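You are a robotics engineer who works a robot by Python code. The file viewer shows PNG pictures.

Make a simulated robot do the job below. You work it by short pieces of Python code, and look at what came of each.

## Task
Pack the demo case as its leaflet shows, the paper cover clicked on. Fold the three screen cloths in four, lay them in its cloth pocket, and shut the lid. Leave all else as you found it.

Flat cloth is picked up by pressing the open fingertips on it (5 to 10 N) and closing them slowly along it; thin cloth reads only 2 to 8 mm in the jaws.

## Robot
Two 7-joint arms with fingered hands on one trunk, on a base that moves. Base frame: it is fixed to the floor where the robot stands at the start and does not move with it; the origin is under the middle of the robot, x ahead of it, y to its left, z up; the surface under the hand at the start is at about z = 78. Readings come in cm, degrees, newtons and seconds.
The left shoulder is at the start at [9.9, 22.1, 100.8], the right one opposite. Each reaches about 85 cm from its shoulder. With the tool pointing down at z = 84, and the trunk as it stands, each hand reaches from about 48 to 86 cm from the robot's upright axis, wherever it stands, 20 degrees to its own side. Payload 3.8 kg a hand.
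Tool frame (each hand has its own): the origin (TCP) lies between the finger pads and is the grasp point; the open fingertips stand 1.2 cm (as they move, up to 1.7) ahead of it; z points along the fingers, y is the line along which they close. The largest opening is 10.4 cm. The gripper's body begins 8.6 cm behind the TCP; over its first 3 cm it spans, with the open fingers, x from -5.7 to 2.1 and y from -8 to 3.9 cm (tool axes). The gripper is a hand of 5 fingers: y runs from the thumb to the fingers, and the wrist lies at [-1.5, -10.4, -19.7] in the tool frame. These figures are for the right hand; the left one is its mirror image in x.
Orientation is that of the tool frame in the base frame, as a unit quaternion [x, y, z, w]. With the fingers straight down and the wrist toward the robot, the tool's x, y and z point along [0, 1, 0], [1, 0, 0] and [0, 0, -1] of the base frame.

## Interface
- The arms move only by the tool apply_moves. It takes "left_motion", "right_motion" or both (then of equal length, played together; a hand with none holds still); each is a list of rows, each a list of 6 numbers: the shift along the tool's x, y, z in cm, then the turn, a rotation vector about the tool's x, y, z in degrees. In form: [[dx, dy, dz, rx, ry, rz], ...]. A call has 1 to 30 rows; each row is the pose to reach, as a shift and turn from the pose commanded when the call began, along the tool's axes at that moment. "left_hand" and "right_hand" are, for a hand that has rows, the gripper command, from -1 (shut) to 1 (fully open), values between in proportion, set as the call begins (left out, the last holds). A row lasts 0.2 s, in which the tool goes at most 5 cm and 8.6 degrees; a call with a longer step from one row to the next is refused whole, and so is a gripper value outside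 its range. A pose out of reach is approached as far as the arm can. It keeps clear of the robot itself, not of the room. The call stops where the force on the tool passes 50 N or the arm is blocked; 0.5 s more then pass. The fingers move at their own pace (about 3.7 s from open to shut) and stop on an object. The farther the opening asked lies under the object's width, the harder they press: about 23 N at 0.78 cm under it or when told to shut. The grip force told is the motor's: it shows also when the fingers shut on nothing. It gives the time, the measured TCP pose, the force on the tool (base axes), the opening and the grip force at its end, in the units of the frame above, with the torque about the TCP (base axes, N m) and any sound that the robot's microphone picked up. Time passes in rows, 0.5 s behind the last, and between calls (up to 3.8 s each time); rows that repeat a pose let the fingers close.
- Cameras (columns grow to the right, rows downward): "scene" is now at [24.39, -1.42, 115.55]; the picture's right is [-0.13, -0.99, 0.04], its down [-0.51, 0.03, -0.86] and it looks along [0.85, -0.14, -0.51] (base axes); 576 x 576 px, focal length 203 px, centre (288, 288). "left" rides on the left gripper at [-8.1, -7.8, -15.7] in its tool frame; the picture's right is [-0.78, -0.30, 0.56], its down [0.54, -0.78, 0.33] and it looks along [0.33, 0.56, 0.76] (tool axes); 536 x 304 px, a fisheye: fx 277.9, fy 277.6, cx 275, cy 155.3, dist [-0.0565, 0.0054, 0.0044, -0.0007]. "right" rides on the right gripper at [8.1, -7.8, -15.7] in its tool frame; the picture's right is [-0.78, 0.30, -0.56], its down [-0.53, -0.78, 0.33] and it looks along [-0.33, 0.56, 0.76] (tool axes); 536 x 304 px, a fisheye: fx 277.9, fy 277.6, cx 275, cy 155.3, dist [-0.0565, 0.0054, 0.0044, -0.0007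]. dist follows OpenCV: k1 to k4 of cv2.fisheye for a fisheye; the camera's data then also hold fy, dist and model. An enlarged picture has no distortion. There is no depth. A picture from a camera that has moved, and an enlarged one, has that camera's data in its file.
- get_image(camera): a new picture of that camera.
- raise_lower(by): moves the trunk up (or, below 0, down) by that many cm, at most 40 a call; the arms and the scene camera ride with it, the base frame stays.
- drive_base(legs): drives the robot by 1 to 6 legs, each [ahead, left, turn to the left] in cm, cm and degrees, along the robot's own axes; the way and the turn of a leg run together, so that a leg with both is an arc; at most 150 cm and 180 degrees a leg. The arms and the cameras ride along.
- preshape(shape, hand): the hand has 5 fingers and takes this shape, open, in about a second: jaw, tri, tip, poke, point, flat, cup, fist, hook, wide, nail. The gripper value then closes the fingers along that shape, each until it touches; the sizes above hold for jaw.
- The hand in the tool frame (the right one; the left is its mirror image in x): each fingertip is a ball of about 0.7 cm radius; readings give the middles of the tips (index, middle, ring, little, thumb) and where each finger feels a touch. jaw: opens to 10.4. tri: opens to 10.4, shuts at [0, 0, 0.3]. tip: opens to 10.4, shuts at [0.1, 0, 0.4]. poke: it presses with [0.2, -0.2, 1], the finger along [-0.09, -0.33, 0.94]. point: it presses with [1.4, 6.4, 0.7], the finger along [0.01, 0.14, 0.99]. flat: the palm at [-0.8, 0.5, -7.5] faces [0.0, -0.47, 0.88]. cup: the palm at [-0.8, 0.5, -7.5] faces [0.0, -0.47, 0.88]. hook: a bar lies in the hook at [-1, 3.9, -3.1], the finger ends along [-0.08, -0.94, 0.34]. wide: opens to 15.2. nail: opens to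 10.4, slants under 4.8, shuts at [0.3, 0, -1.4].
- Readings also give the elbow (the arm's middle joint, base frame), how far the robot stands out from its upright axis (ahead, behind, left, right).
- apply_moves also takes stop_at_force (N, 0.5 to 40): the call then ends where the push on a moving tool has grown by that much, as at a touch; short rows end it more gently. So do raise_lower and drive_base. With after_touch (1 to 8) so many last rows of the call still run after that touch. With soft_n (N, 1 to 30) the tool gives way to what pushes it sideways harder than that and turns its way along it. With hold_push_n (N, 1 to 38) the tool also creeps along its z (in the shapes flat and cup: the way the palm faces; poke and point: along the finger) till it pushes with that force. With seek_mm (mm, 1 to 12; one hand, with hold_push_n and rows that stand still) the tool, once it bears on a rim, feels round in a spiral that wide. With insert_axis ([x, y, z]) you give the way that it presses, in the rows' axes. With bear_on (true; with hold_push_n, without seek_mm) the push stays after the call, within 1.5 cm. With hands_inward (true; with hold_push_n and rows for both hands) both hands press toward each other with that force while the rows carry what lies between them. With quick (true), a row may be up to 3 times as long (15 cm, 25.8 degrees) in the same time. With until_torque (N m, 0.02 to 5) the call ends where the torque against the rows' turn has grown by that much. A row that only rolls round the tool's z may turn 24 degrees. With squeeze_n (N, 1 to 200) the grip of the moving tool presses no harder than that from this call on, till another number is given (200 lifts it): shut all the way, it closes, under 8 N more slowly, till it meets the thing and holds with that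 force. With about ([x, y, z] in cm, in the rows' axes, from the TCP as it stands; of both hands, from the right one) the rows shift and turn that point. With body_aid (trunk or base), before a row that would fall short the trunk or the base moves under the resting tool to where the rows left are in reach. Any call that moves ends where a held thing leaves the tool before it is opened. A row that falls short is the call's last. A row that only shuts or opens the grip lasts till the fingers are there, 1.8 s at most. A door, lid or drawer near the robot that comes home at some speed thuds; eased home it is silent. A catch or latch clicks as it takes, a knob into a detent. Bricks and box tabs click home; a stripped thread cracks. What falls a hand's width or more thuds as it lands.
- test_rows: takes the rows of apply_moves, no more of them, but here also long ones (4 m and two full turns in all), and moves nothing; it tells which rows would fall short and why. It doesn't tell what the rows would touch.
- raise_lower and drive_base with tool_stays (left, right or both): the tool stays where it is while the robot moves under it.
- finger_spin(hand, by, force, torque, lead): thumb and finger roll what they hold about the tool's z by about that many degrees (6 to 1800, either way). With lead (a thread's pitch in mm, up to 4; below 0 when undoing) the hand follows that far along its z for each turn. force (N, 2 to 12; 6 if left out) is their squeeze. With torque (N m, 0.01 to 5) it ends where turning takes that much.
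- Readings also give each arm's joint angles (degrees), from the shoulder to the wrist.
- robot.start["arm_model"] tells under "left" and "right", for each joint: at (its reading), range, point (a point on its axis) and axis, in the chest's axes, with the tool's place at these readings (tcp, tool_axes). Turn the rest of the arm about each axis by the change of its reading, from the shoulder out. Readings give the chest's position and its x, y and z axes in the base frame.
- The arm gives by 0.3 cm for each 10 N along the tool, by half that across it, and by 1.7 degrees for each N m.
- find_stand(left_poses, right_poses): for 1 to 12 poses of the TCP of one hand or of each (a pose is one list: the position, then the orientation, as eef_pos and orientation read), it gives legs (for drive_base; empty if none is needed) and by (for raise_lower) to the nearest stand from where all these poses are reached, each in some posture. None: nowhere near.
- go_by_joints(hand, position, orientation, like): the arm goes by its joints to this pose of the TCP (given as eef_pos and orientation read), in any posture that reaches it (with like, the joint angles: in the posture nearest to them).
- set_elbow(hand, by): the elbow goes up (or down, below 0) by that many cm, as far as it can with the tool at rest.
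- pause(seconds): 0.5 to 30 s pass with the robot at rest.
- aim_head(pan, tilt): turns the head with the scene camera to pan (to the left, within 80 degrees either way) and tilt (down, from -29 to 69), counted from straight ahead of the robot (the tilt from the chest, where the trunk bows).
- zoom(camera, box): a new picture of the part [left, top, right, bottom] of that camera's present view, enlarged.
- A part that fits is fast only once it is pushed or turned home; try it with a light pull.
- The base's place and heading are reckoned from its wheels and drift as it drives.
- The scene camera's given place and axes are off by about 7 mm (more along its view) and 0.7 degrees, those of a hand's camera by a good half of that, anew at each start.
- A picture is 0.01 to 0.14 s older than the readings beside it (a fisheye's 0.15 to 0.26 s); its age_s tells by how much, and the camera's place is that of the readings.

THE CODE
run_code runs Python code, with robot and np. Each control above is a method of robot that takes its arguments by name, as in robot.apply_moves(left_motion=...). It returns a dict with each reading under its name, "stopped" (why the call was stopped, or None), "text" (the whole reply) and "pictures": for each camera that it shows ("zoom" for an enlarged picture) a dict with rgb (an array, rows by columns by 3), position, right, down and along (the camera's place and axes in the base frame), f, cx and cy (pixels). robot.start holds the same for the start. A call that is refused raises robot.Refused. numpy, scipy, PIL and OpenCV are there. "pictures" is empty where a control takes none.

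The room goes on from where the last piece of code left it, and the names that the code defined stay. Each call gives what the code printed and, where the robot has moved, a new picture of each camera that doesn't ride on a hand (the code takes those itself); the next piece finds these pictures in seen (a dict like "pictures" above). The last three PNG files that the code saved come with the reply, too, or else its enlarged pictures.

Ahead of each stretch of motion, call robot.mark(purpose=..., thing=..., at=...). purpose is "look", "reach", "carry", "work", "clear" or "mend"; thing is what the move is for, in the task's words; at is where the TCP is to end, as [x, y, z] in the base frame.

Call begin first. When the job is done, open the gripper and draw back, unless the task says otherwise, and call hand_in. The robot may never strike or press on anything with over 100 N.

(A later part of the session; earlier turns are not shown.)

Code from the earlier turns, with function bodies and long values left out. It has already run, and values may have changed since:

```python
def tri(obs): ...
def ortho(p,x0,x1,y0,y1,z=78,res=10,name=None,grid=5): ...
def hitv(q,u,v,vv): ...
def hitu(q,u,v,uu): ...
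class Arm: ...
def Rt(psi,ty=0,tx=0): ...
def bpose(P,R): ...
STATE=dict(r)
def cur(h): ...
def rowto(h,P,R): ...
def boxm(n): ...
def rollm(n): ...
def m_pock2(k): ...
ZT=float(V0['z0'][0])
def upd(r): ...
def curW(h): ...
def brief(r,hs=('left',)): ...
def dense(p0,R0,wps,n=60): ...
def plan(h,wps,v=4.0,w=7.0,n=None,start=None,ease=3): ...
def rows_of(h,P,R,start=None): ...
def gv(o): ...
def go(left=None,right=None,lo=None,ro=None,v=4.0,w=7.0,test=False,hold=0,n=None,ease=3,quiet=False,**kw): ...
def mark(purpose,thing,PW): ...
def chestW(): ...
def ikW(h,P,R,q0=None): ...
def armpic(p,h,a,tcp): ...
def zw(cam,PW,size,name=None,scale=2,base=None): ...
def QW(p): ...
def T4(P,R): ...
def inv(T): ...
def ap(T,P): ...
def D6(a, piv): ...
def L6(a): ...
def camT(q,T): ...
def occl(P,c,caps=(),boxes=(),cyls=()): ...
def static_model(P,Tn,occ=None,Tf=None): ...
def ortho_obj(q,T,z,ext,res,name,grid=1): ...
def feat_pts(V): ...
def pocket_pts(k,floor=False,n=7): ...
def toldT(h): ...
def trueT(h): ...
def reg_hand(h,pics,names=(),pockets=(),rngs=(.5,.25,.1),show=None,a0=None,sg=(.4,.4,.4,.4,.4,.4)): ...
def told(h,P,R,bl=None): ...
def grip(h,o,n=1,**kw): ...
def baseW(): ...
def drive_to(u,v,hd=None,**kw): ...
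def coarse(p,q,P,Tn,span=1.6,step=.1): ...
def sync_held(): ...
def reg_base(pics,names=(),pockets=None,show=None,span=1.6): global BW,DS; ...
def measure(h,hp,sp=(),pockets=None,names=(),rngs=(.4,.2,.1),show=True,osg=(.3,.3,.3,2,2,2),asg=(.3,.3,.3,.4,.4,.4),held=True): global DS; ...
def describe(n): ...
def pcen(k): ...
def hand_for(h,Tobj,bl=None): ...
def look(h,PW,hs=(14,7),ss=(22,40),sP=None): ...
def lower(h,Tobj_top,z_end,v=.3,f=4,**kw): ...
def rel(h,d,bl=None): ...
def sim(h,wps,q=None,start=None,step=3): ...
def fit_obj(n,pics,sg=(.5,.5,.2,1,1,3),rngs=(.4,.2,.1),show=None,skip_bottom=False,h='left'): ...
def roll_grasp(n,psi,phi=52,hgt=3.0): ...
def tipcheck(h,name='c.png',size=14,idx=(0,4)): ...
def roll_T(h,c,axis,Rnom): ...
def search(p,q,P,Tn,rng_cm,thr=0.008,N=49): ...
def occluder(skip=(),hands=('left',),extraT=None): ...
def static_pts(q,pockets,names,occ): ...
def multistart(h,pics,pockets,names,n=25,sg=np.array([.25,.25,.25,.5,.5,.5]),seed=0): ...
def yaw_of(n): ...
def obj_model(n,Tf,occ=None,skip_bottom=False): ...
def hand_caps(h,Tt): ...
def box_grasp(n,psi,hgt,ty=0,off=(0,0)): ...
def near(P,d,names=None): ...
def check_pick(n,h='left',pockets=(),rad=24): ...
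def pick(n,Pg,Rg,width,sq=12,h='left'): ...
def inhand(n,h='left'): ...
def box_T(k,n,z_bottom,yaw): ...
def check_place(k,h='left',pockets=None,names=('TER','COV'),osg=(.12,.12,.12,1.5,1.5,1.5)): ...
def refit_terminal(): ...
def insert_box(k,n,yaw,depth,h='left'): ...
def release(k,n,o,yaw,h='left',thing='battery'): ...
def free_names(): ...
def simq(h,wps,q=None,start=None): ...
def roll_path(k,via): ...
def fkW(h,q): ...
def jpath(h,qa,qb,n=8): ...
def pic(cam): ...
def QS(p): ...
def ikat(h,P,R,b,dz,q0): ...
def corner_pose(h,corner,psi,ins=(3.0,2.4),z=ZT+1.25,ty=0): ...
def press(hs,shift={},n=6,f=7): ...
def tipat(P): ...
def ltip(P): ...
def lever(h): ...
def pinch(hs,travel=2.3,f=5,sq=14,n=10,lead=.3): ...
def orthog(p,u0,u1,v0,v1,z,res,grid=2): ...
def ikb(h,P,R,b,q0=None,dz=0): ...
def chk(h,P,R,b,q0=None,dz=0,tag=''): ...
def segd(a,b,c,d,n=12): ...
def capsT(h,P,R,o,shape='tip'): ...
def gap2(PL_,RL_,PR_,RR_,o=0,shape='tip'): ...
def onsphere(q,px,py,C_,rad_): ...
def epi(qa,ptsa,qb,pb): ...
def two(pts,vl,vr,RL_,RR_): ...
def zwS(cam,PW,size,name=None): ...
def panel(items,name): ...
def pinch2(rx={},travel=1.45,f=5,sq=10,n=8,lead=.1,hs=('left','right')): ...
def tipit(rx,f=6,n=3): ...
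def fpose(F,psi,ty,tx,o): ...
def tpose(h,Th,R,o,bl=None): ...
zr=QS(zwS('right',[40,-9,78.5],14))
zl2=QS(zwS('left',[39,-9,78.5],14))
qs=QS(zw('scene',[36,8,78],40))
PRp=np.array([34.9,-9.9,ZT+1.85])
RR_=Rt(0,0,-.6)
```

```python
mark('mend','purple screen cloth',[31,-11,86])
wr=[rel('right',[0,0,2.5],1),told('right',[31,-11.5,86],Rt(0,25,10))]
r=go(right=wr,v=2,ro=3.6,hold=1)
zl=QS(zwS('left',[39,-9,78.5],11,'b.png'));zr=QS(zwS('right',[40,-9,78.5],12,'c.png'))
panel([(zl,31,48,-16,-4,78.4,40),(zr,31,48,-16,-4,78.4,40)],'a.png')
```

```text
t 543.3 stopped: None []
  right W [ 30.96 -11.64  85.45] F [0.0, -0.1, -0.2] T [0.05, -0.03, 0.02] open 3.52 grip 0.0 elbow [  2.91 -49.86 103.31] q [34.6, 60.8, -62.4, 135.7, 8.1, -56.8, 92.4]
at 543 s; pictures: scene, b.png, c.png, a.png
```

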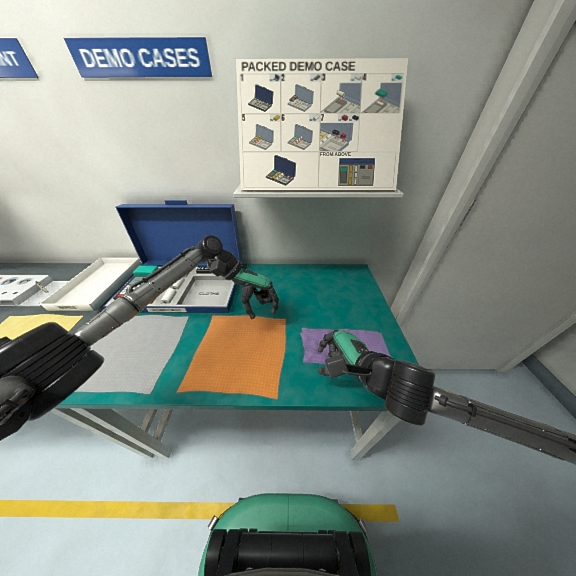

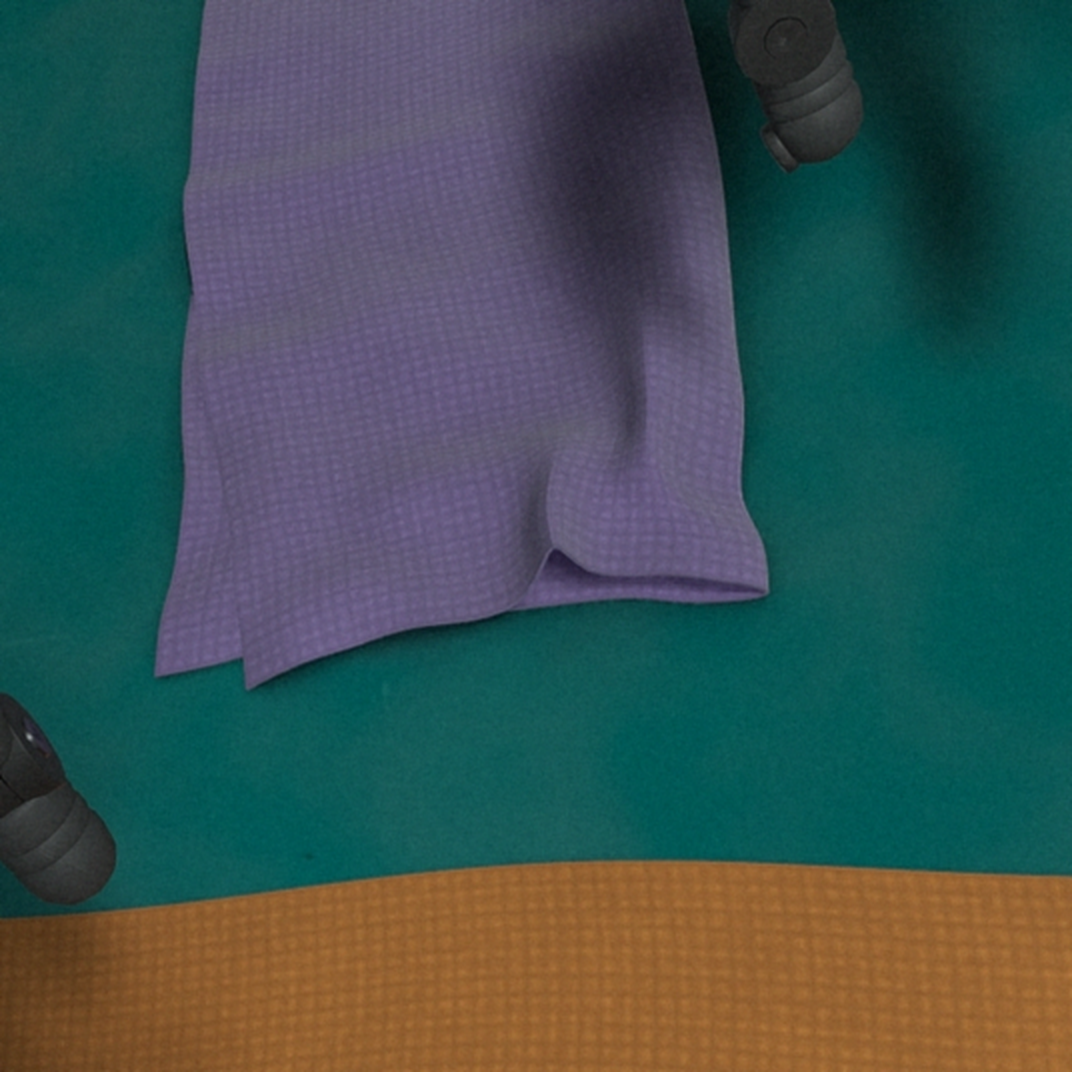

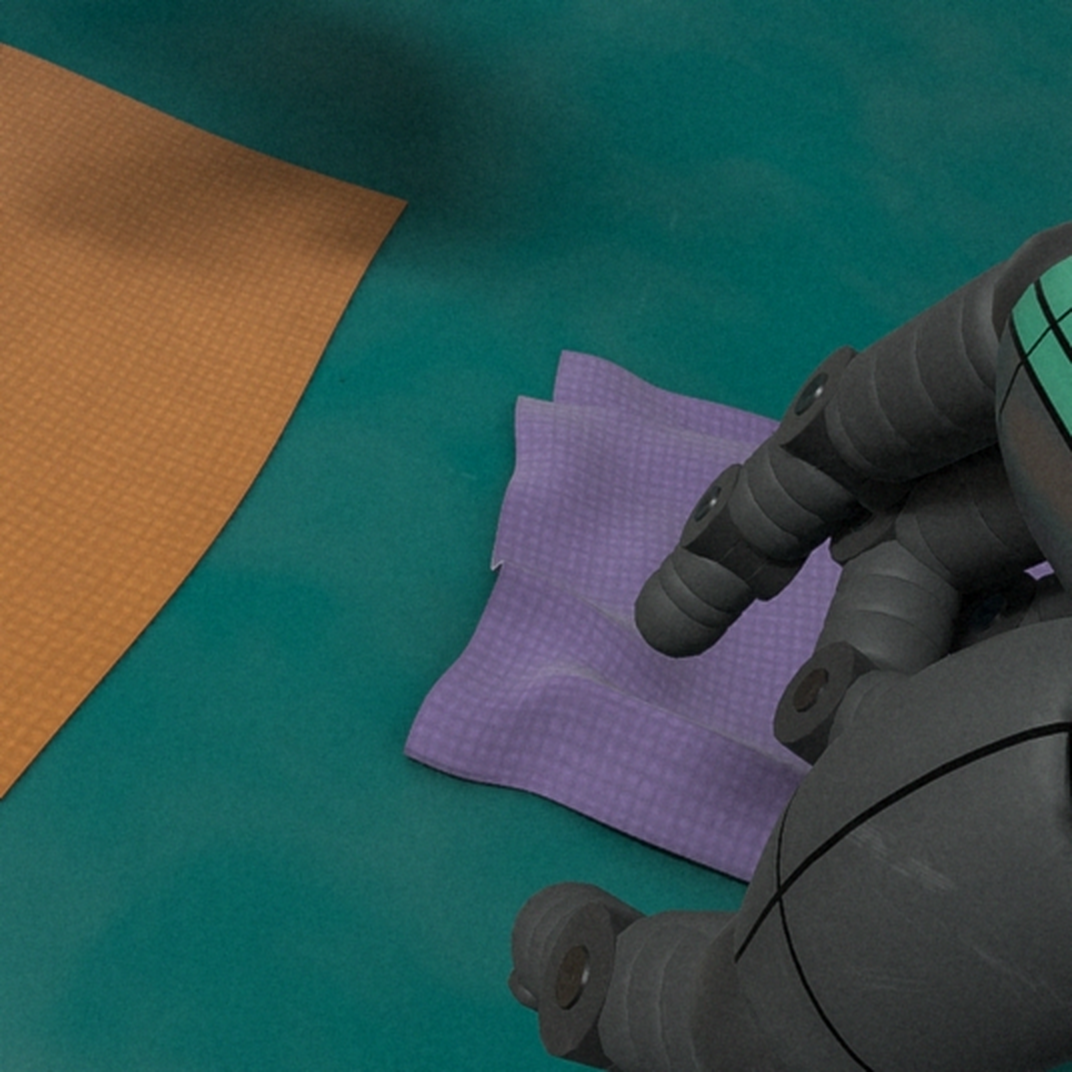

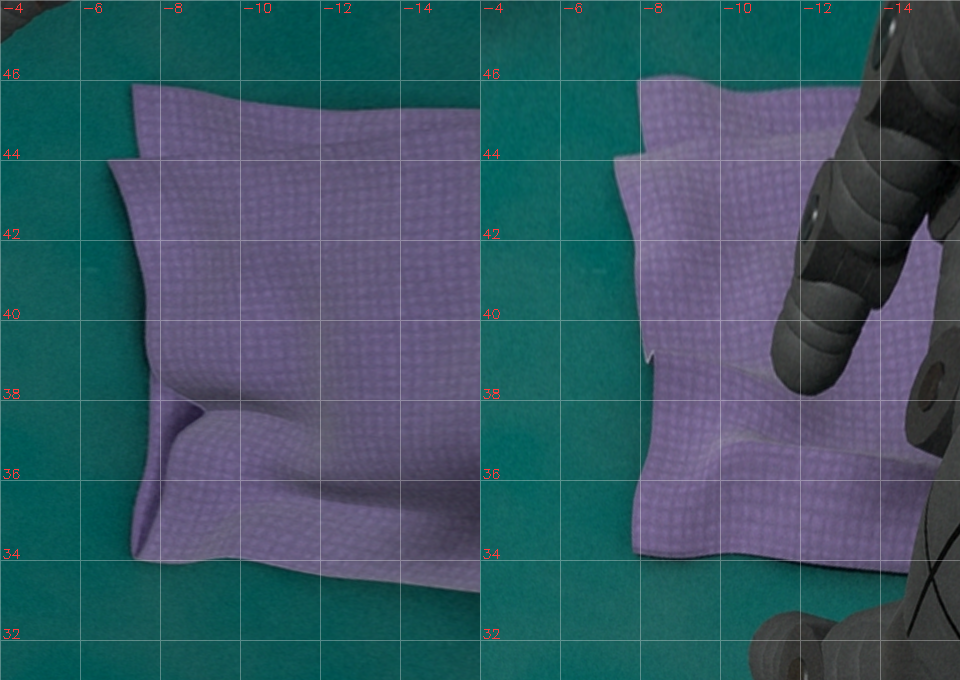

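```python
mark('mend','purple screen cloth',[43.7,-8.8,79.5])
r=upd(robot.preshape(shape='tri',hand='left'))
RLp=Rt(-90,0,-8)
wl=[told('left',[42.2,-7,84.5],RLp,2),told('left',[42.0,-8.3,80.35],RLp)]
PL=go(left=wl,v=2,test=True)
print([gap2(PL['left'][0][i],PL['left'][1][i],*curW('right'),o=3.5)[0].item() for i in range(len(PL['left'][0]))])
```

```text
10 rows: every row is in reach
left 
[15.1, 13.9, 12.2, 10.3, 8.7, 7.1, 5.8, 5.1, 5.1, 5.1]
at 545 s; pictures: scene
```

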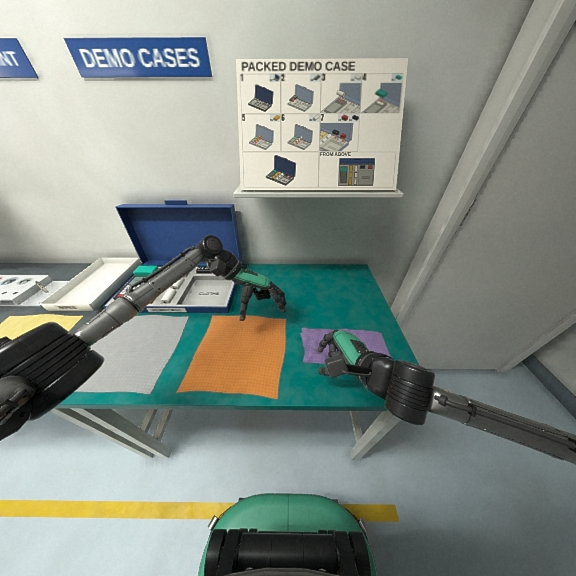

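```python
r=go(left=wl,v=1.4,lo=3.3,quiet=True)
r=go(left=[rel('left',[0,0,-.9])],v=.25,ease=0,stop_at_force=1.2)
print(ap(trueT('left'),np.array(STATE['left_fingertips']))[[0,1,4]])
r=go(left=[rel('left',[1.75,-.45,0])],v=.6,ease=0)
print(ap(trueT('left'),np.array(STATE['left_fingertips']))[[0,1,4]])
zl=QS(zwS('left',[41,-9,78.5],11,'b.png'));zr=QS(zwS('right',[41,-9,78.5],12,'c.png'))
panel([(zl,31,48,-16,-4,78.4,40),(zr,31,48,-16,-4,78.4,40)],'a.png')
```

```text
t 551.2 stopped: stopped in row 4 (left hand): the force on the tool changed by as much as was asked; the commanded pose now lies on the row's line, as far along as the tool got []
  left W [41.84 -8.35 79.37] F [-0.4, 0.1, 0.6] T [-0.05, -0.03, 0.02] open 3.34 grip 0.0 elbow [ 19.22  21.64 102.82] q [64.5, 11.4, -67.6, 64.3, 76.5, -67.9, -47.5]
[[ 41.14 -10.56  78.95]
 [ 42.78 -10.57  78.92]
 [ 41.96  -5.86  79.75]]
t 552.4 stopped: None []
  left W [43.58 -8.79 79.42] F [-0.7, 0.2, 0.7] T [-0.05, -0.05, 0.02] open 3.22 grip 0.1 elbow [ 19.73  19.71 103.5 ] q [66.1, 7.6, -66.8, 56.8, 77.5, -68.2, -51.3]
[[ 42.82 -10.94  78.88]
 [ 44.51 -11.01  78.98]
 [ 43.7   -6.3   79.8 ]]
at 552 s; pictures: scene, b.png, c.png, a.png
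```

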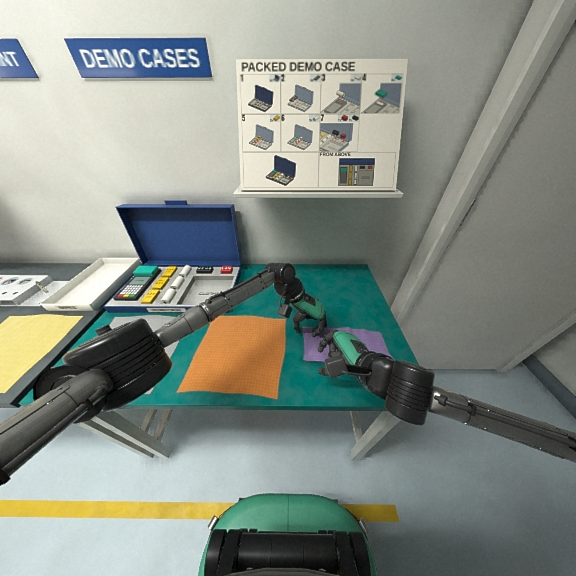

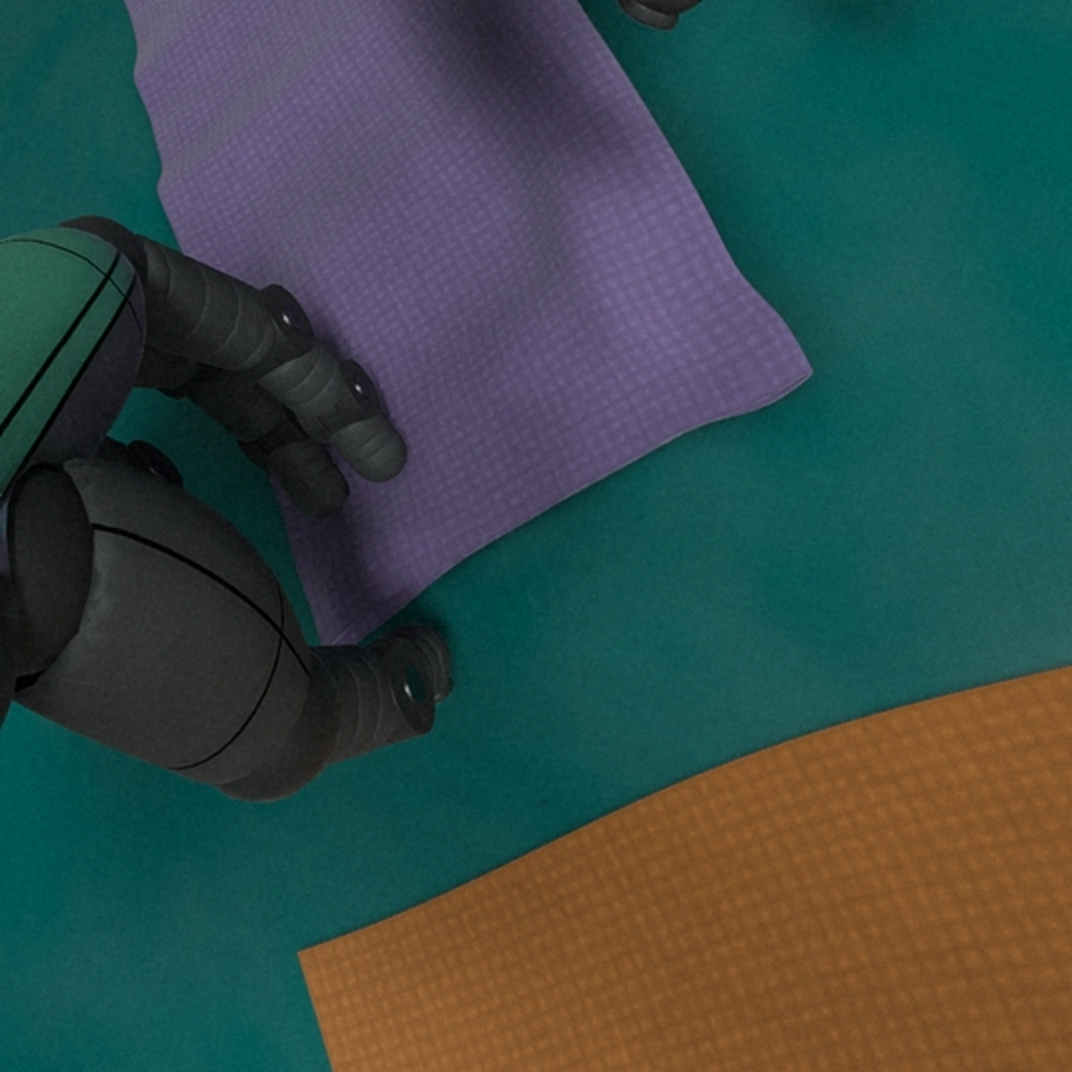

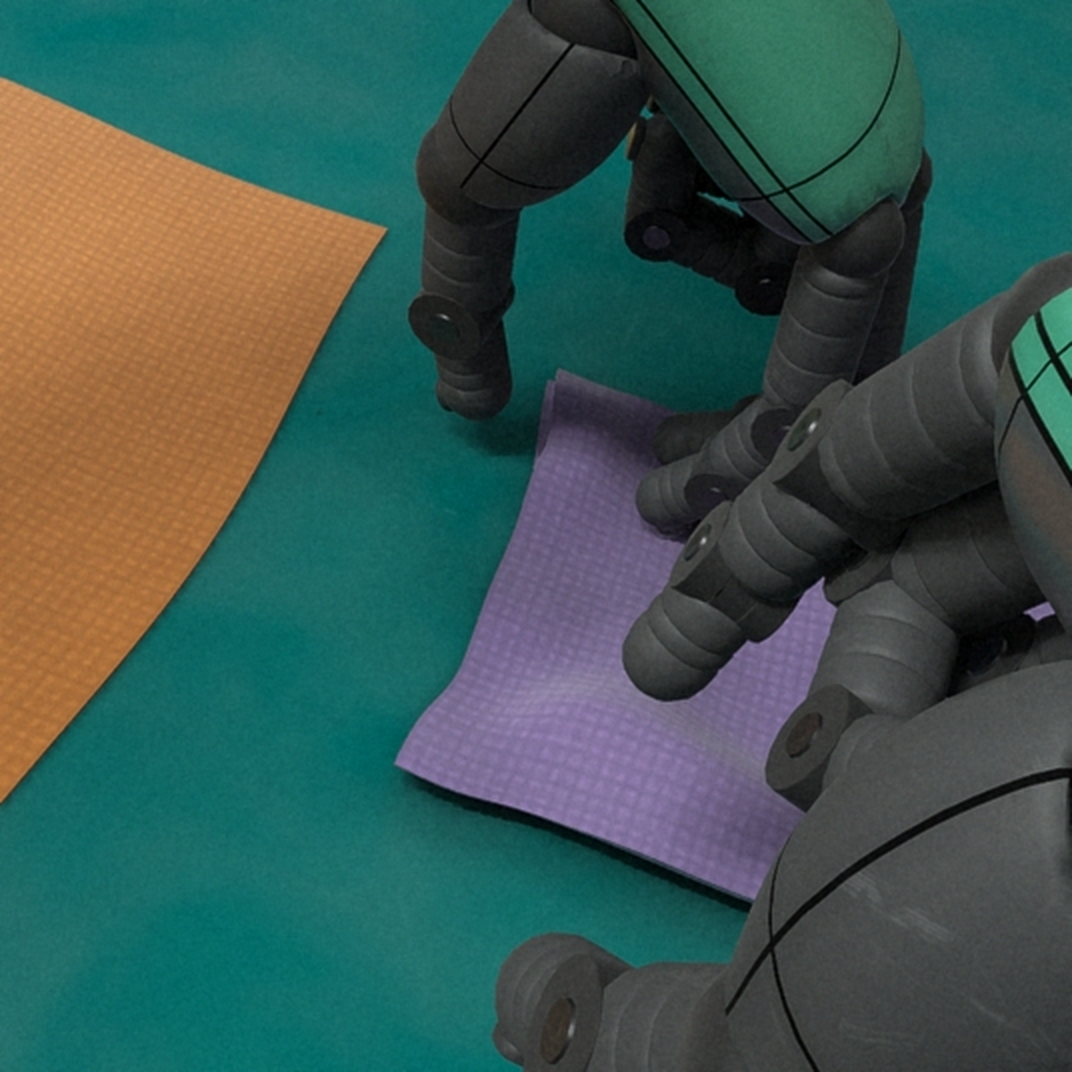

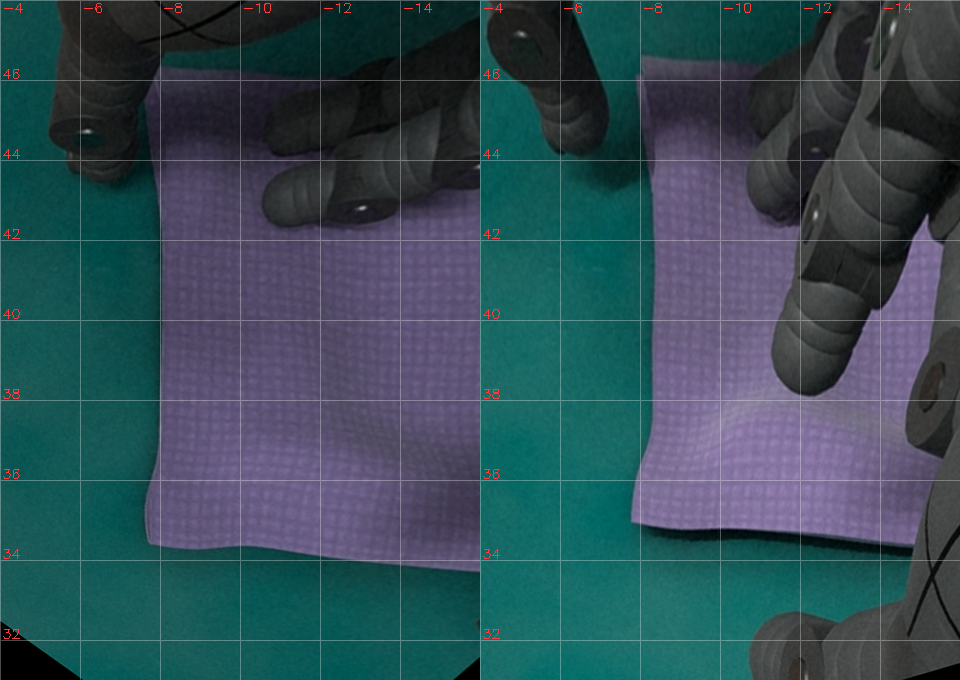

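```python
print('G',tri([(zl,812/2,375/2),(zr,395/2,765/2)]))
print('bend',tri([(zl,740/2,272/2),(zr,535/2,817/2)]))
z1=zw('scene',[40,-8.5,78.5],14,'a.png')
zr2=QS(zwS('right',[35,-10,78.7],6,'b.png'));zr3=QS(zwS('right',[43.5,-8,78.5],5,'c.png'))
```

```text
G (array([34.56, -7.72, 78.88]), [0.15222606721433146, 0.15222606721433316])
bend (array([ 34.47, -10.36,  78.58]), [0.2358410345015655, 0.23584103450157387])
at 552 s; pictures: a.png, b.png, c.png
```

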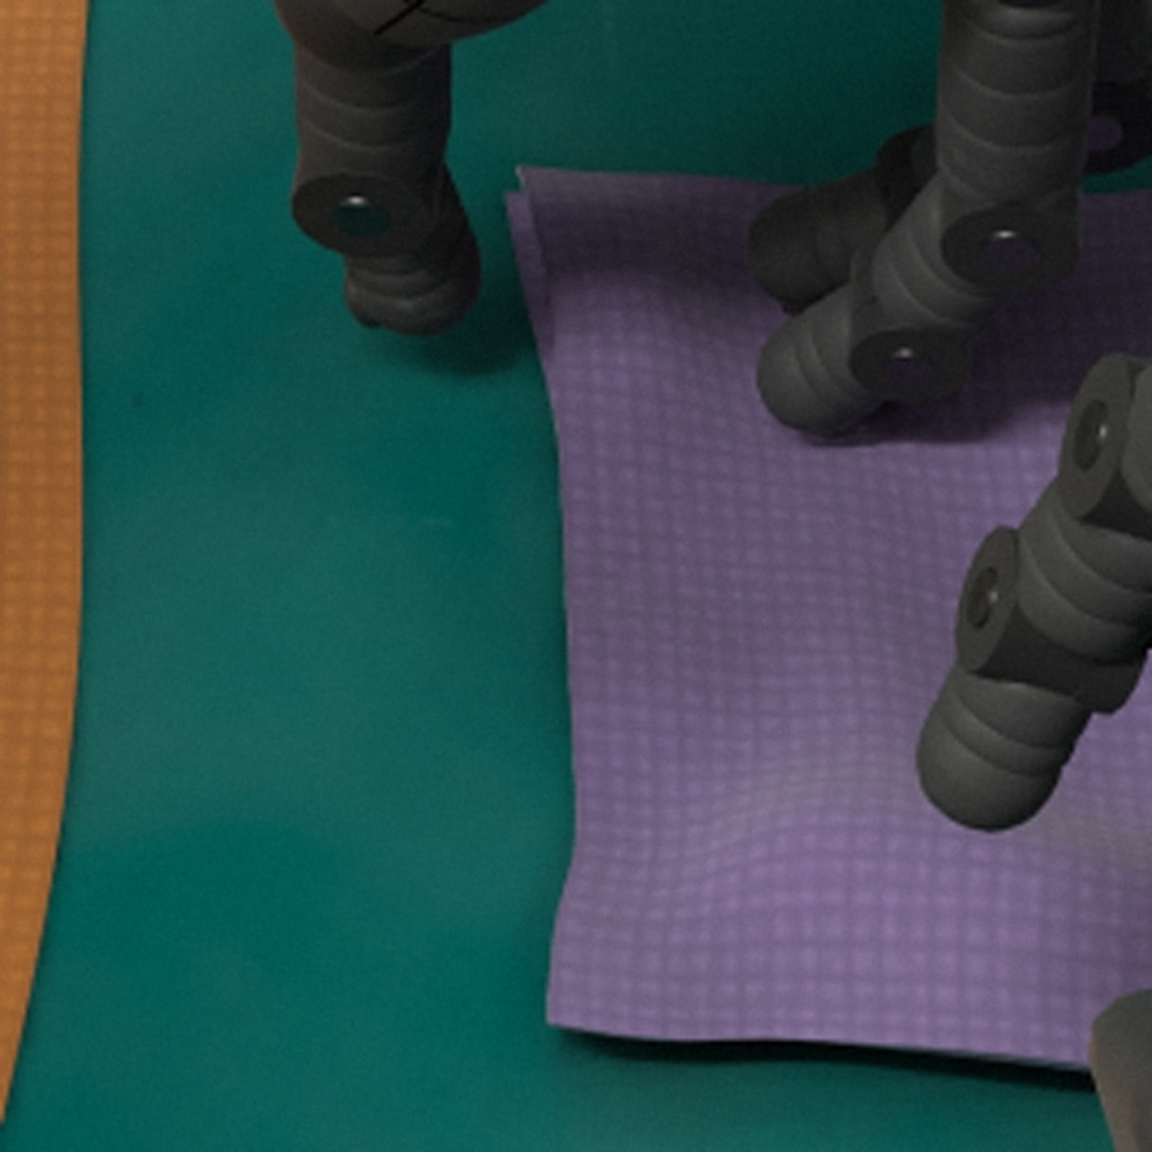

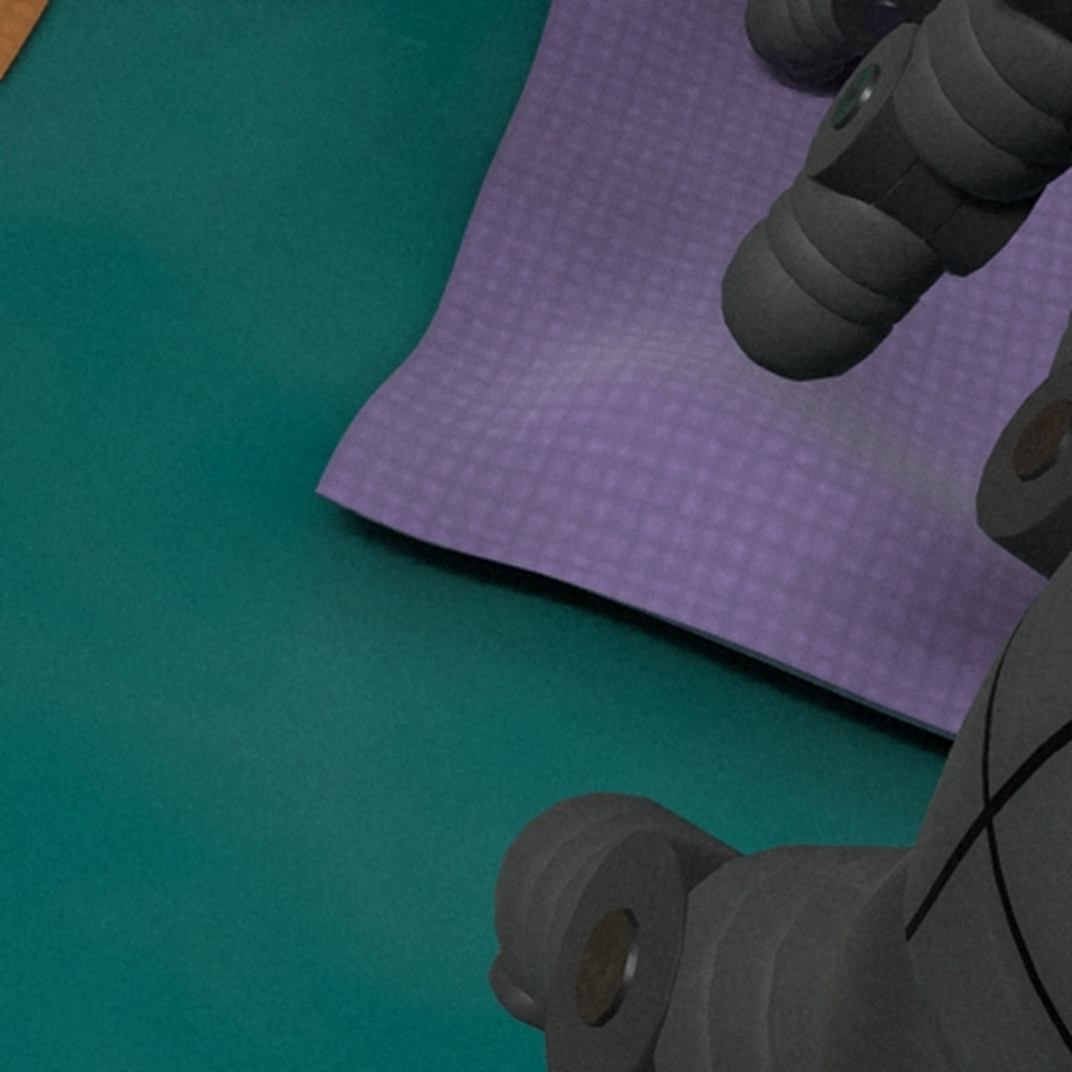

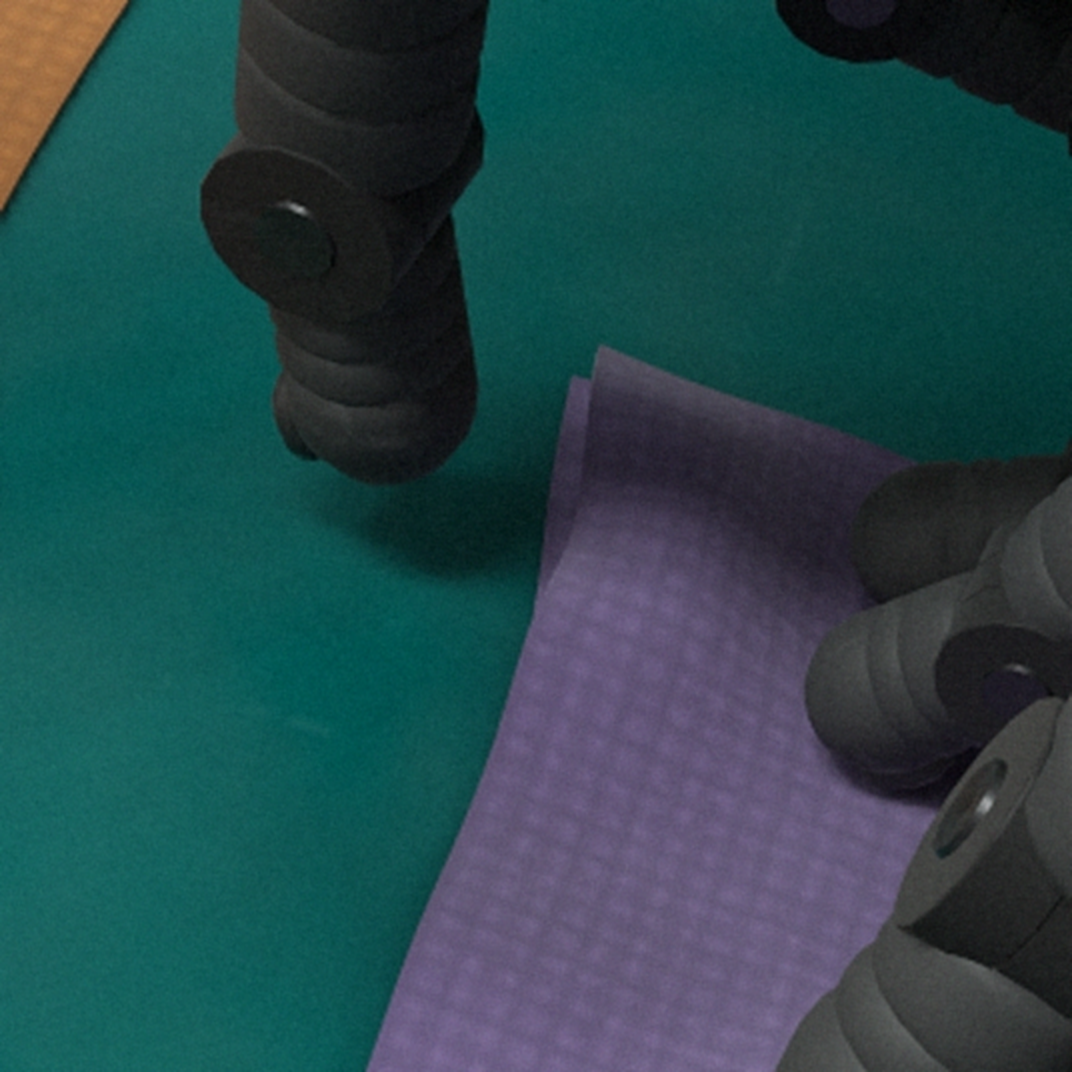

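```python
mark('reach','purple screen cloth',[34.5,-9.6,79.8])
R15=Rt(0,6,12)
wr=[tpose('right',[31.3,-9.8,81],R15,3.0,1),tpose('right',[32.6,-9.6,79.35],R15,3.0)]
wl=[rel('left',[1.2,0,0])]
PL=go(left=wl,right=wr,v=1.5,test=True)
print([gap2(PL['left'][0][i],PL['left'][1][i],PL['right'][0][i],PL['right'][1][i],o=3.2,shape='tri')[0].item() for i in range(len(PL['left'][0]))])
r=go(left=wl,right=wr,v=1.5,ro=3.0,hold=1)
print(ap(trueT('right'),np.array(STATE['right_fingertips']))[[0,4]])
zl=QS(zwS('left',[38,-9,78.5],10,'b.png'));zr=QS(zwS('right',[37,-9,78.5],9,'c.png'))
```

```text
7 rows: every row is in reach
left 
[6.5, 6.1, 5.6, 5.2, 4.8, 4.6, 4.5]
t 554.6 stopped: None []
  left W [44.78 -8.78 79.42] F [-0.6, 0.4, 1.1] T [-0.06, -0.03, 0.02] open 3.26 grip 0.2 elbow [ 20.1   18.48 104.  ] q [67.2, 5.2, -66.1, 51.4, 78.2, -68.2, -54.4]
  right W [34.69 -9.68 79.82] F [-0.2, 0.2, -0.1] T [-0.01, -0.05, 0.0] open 2.8 grip 0.0 elbow [  7.76 -43.24  98.31] q [40.3, 42.4, -71.2, 120.9, -1.7, -72.7, 81.3]
[[37.03 -9.71 80.14]
 [32.64 -9.57 79.35]]
at 555 s; pictures: scene, b.png, c.png
```

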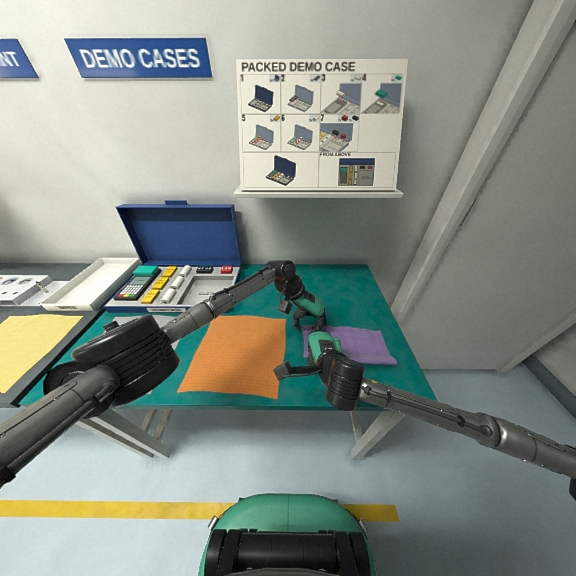

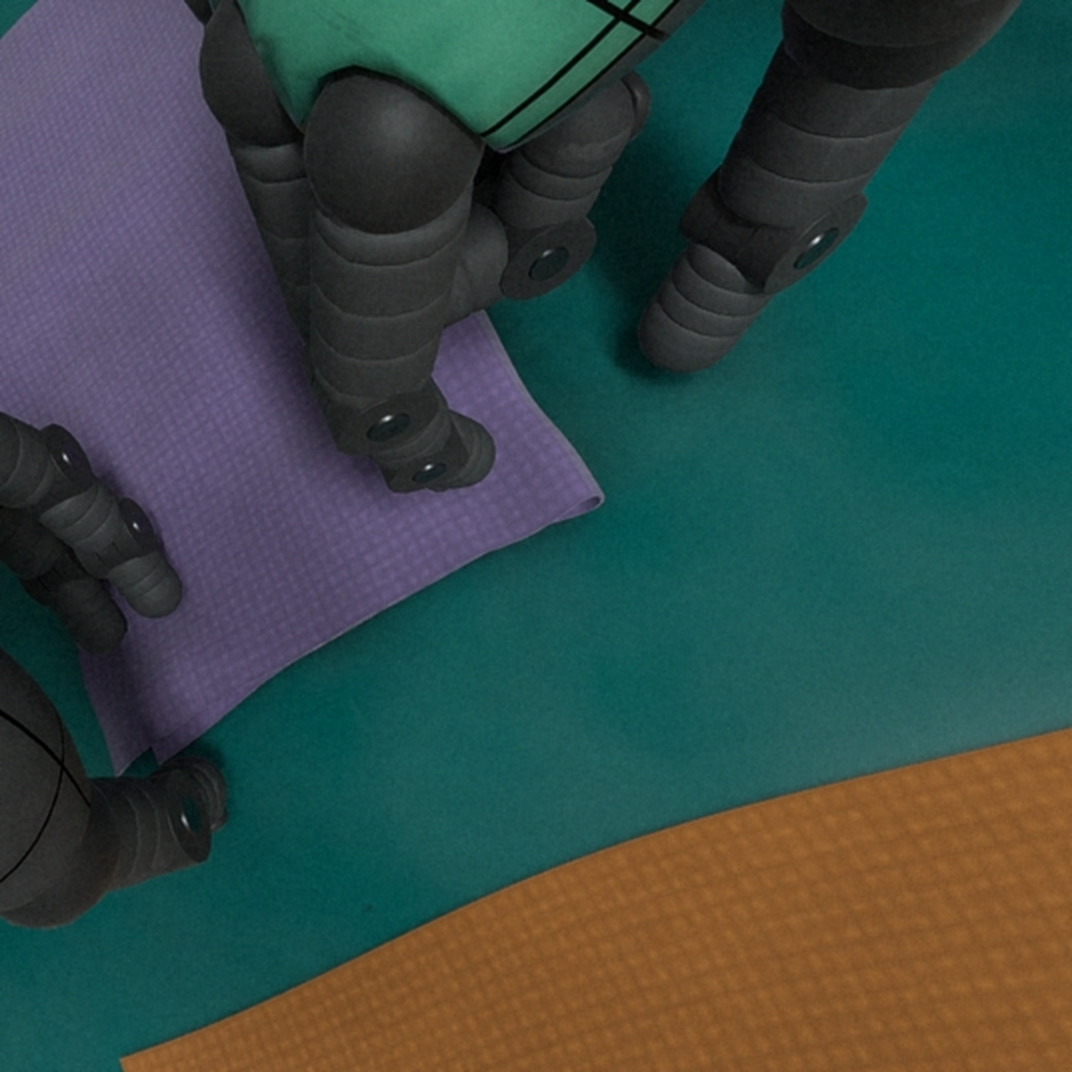

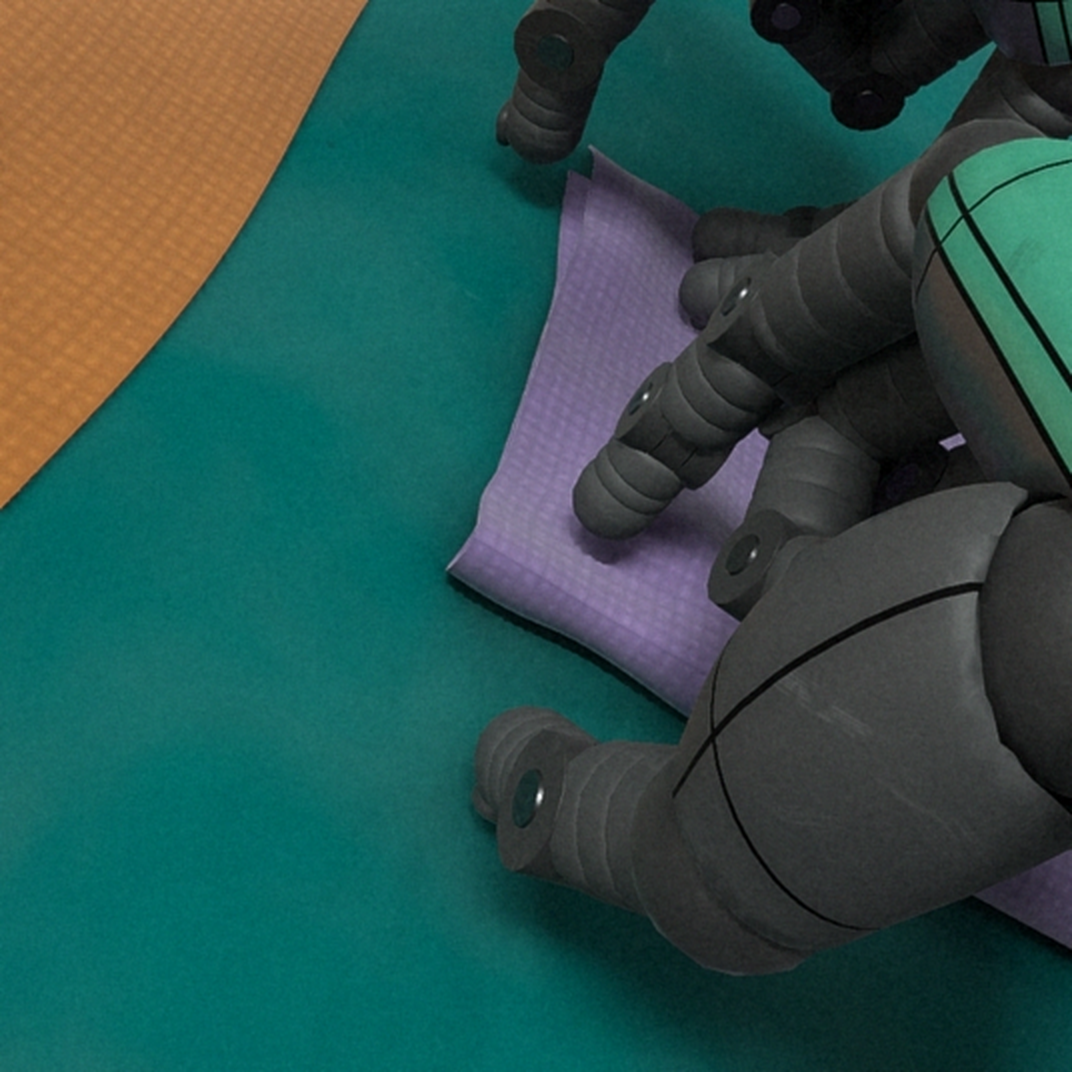

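```python
mark('reach','purple screen cloth',[44,-8.8,79.1])
p_,R_=curW('left');F_=p_+R_@[0,2.35,.42]
Rn=Rt(-90,0,1.2);Pn=F_+[-.75,0,0]-Rn@[0,2.35,.42]+[0,0,.08]
r=go(left=[(p_+[-.75,0,0],R_,.2),(Pn,Rn)],v=.7,w=4,ease=0,quiet=True)
r=press(('left',),n=4,f=7);lever('left');print(ap(trueT('left'),np.array(STATE['left_fingertips']))[[0,1,4]])
zl=QS(zwS('left',[44,-9,78.5],7,'b.png'));zr=QS(zwS('right',[44,-8.5,78.5],6,'c.png'))
```

```text
t 557.2 stopped: None [('left_mean force', [-0.95, 0.55, 5.98]), ('left_touch', [None, None, None, None, [-0.43, -2.91, 1.28]]), ('right_mean force', [-0.1, 0.28, -0.16])]
  left W [44.07 -8.8  79.  ] F [-1.2, 0.5, 7.2] T [0.07, -0.02, 0.04] open 3.4 grip 0.0 elbow [ 18.87  20.69 102.1 ] q [62.4, 9.3, -61.5, 55.9, 82.5, -65.2, -59.1]
left F tool [-1.  -0.7 -7.2] load centre y -0.74
[[ 43.39 -11.19  78.95]
 [ 45.06 -11.    79.02]
 [ 44.18  -6.24  78.92]]
at 557 s; pictures: scene, b.png, c.png
```

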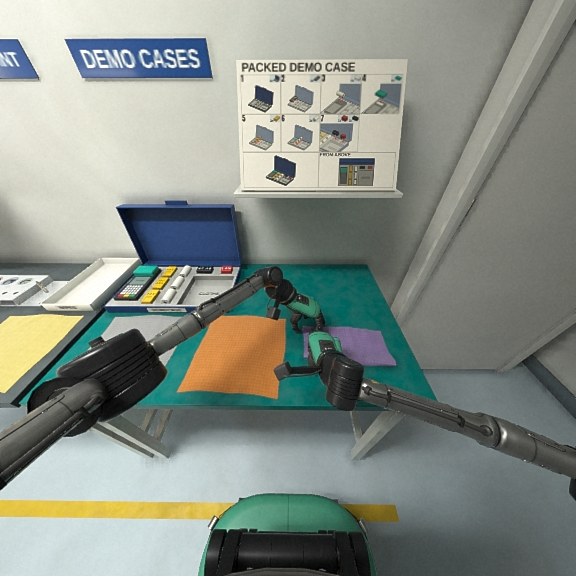

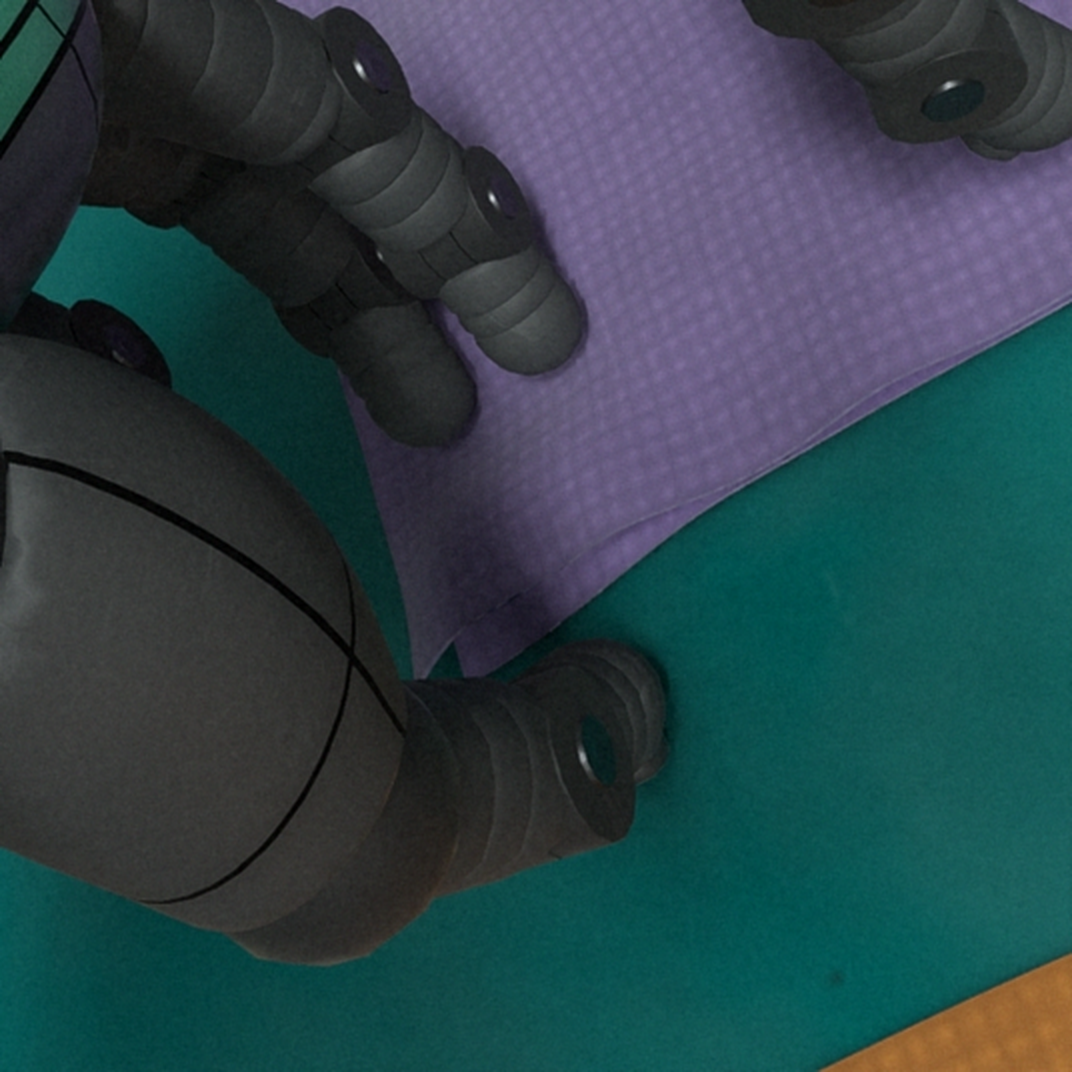

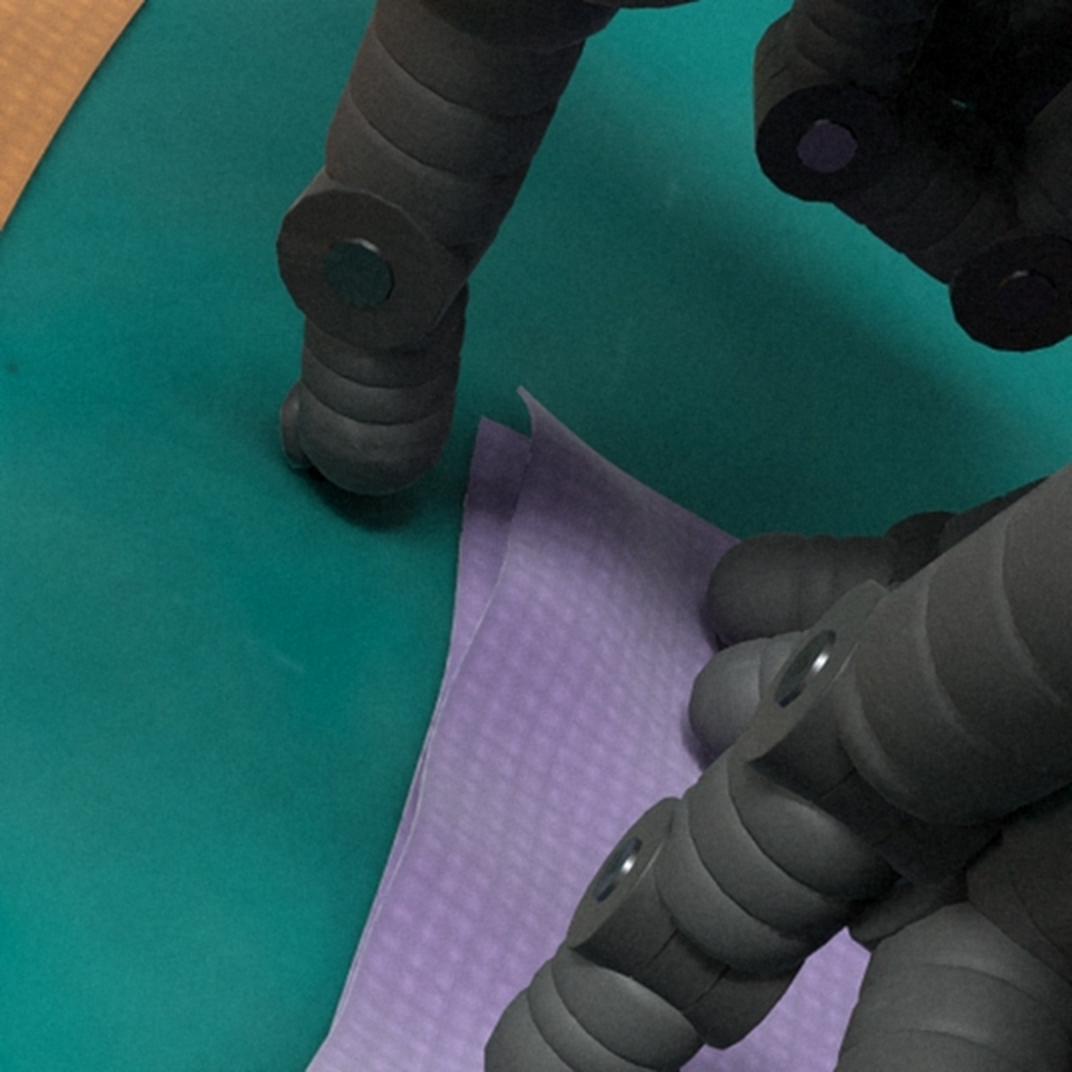

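```python
mark('reach','purple screen cloth',[46,-8.8,79])
r=pinch(('left',),travel=1.9,f=6,sq=14,n=9)
lever('left')
P=curW('left')[0]
qa=zw('scene',P,16,'a.png');qb=zw('left',P,12,'b.png');qc=zw('right',P,16,'c.png')
```

```text
t 559.5 stopped: None [('left_mean force', [-1.19, 2.56, 6.19]), ('left_touch', [None, None, None, None, [-0.27, -1.71, 1.42]]), ('right_mean force', [-0.09, 0.27, -0.14])]
  left W [ 44.04 -10.49  79.15] F [-2.1, 4.2, 8.2] T [0.13, 0.03, 0.04] open 0.0 grip 2.6 elbow [ 19.11  19.37 102.29] q [63.0, 6.6, -61.8, 53.8, 81.7, -64.6, -58.4]
[[ 43.24 -10.41  79.14]
 [ 44.89 -10.41  79.06]
 [ 44.12  -9.12  78.9 ]]
left F tool [-0.9 -4.5 -8.3] load centre y -0.99
at 560 s; pictures: scene, a.png, b.png, c.png
```

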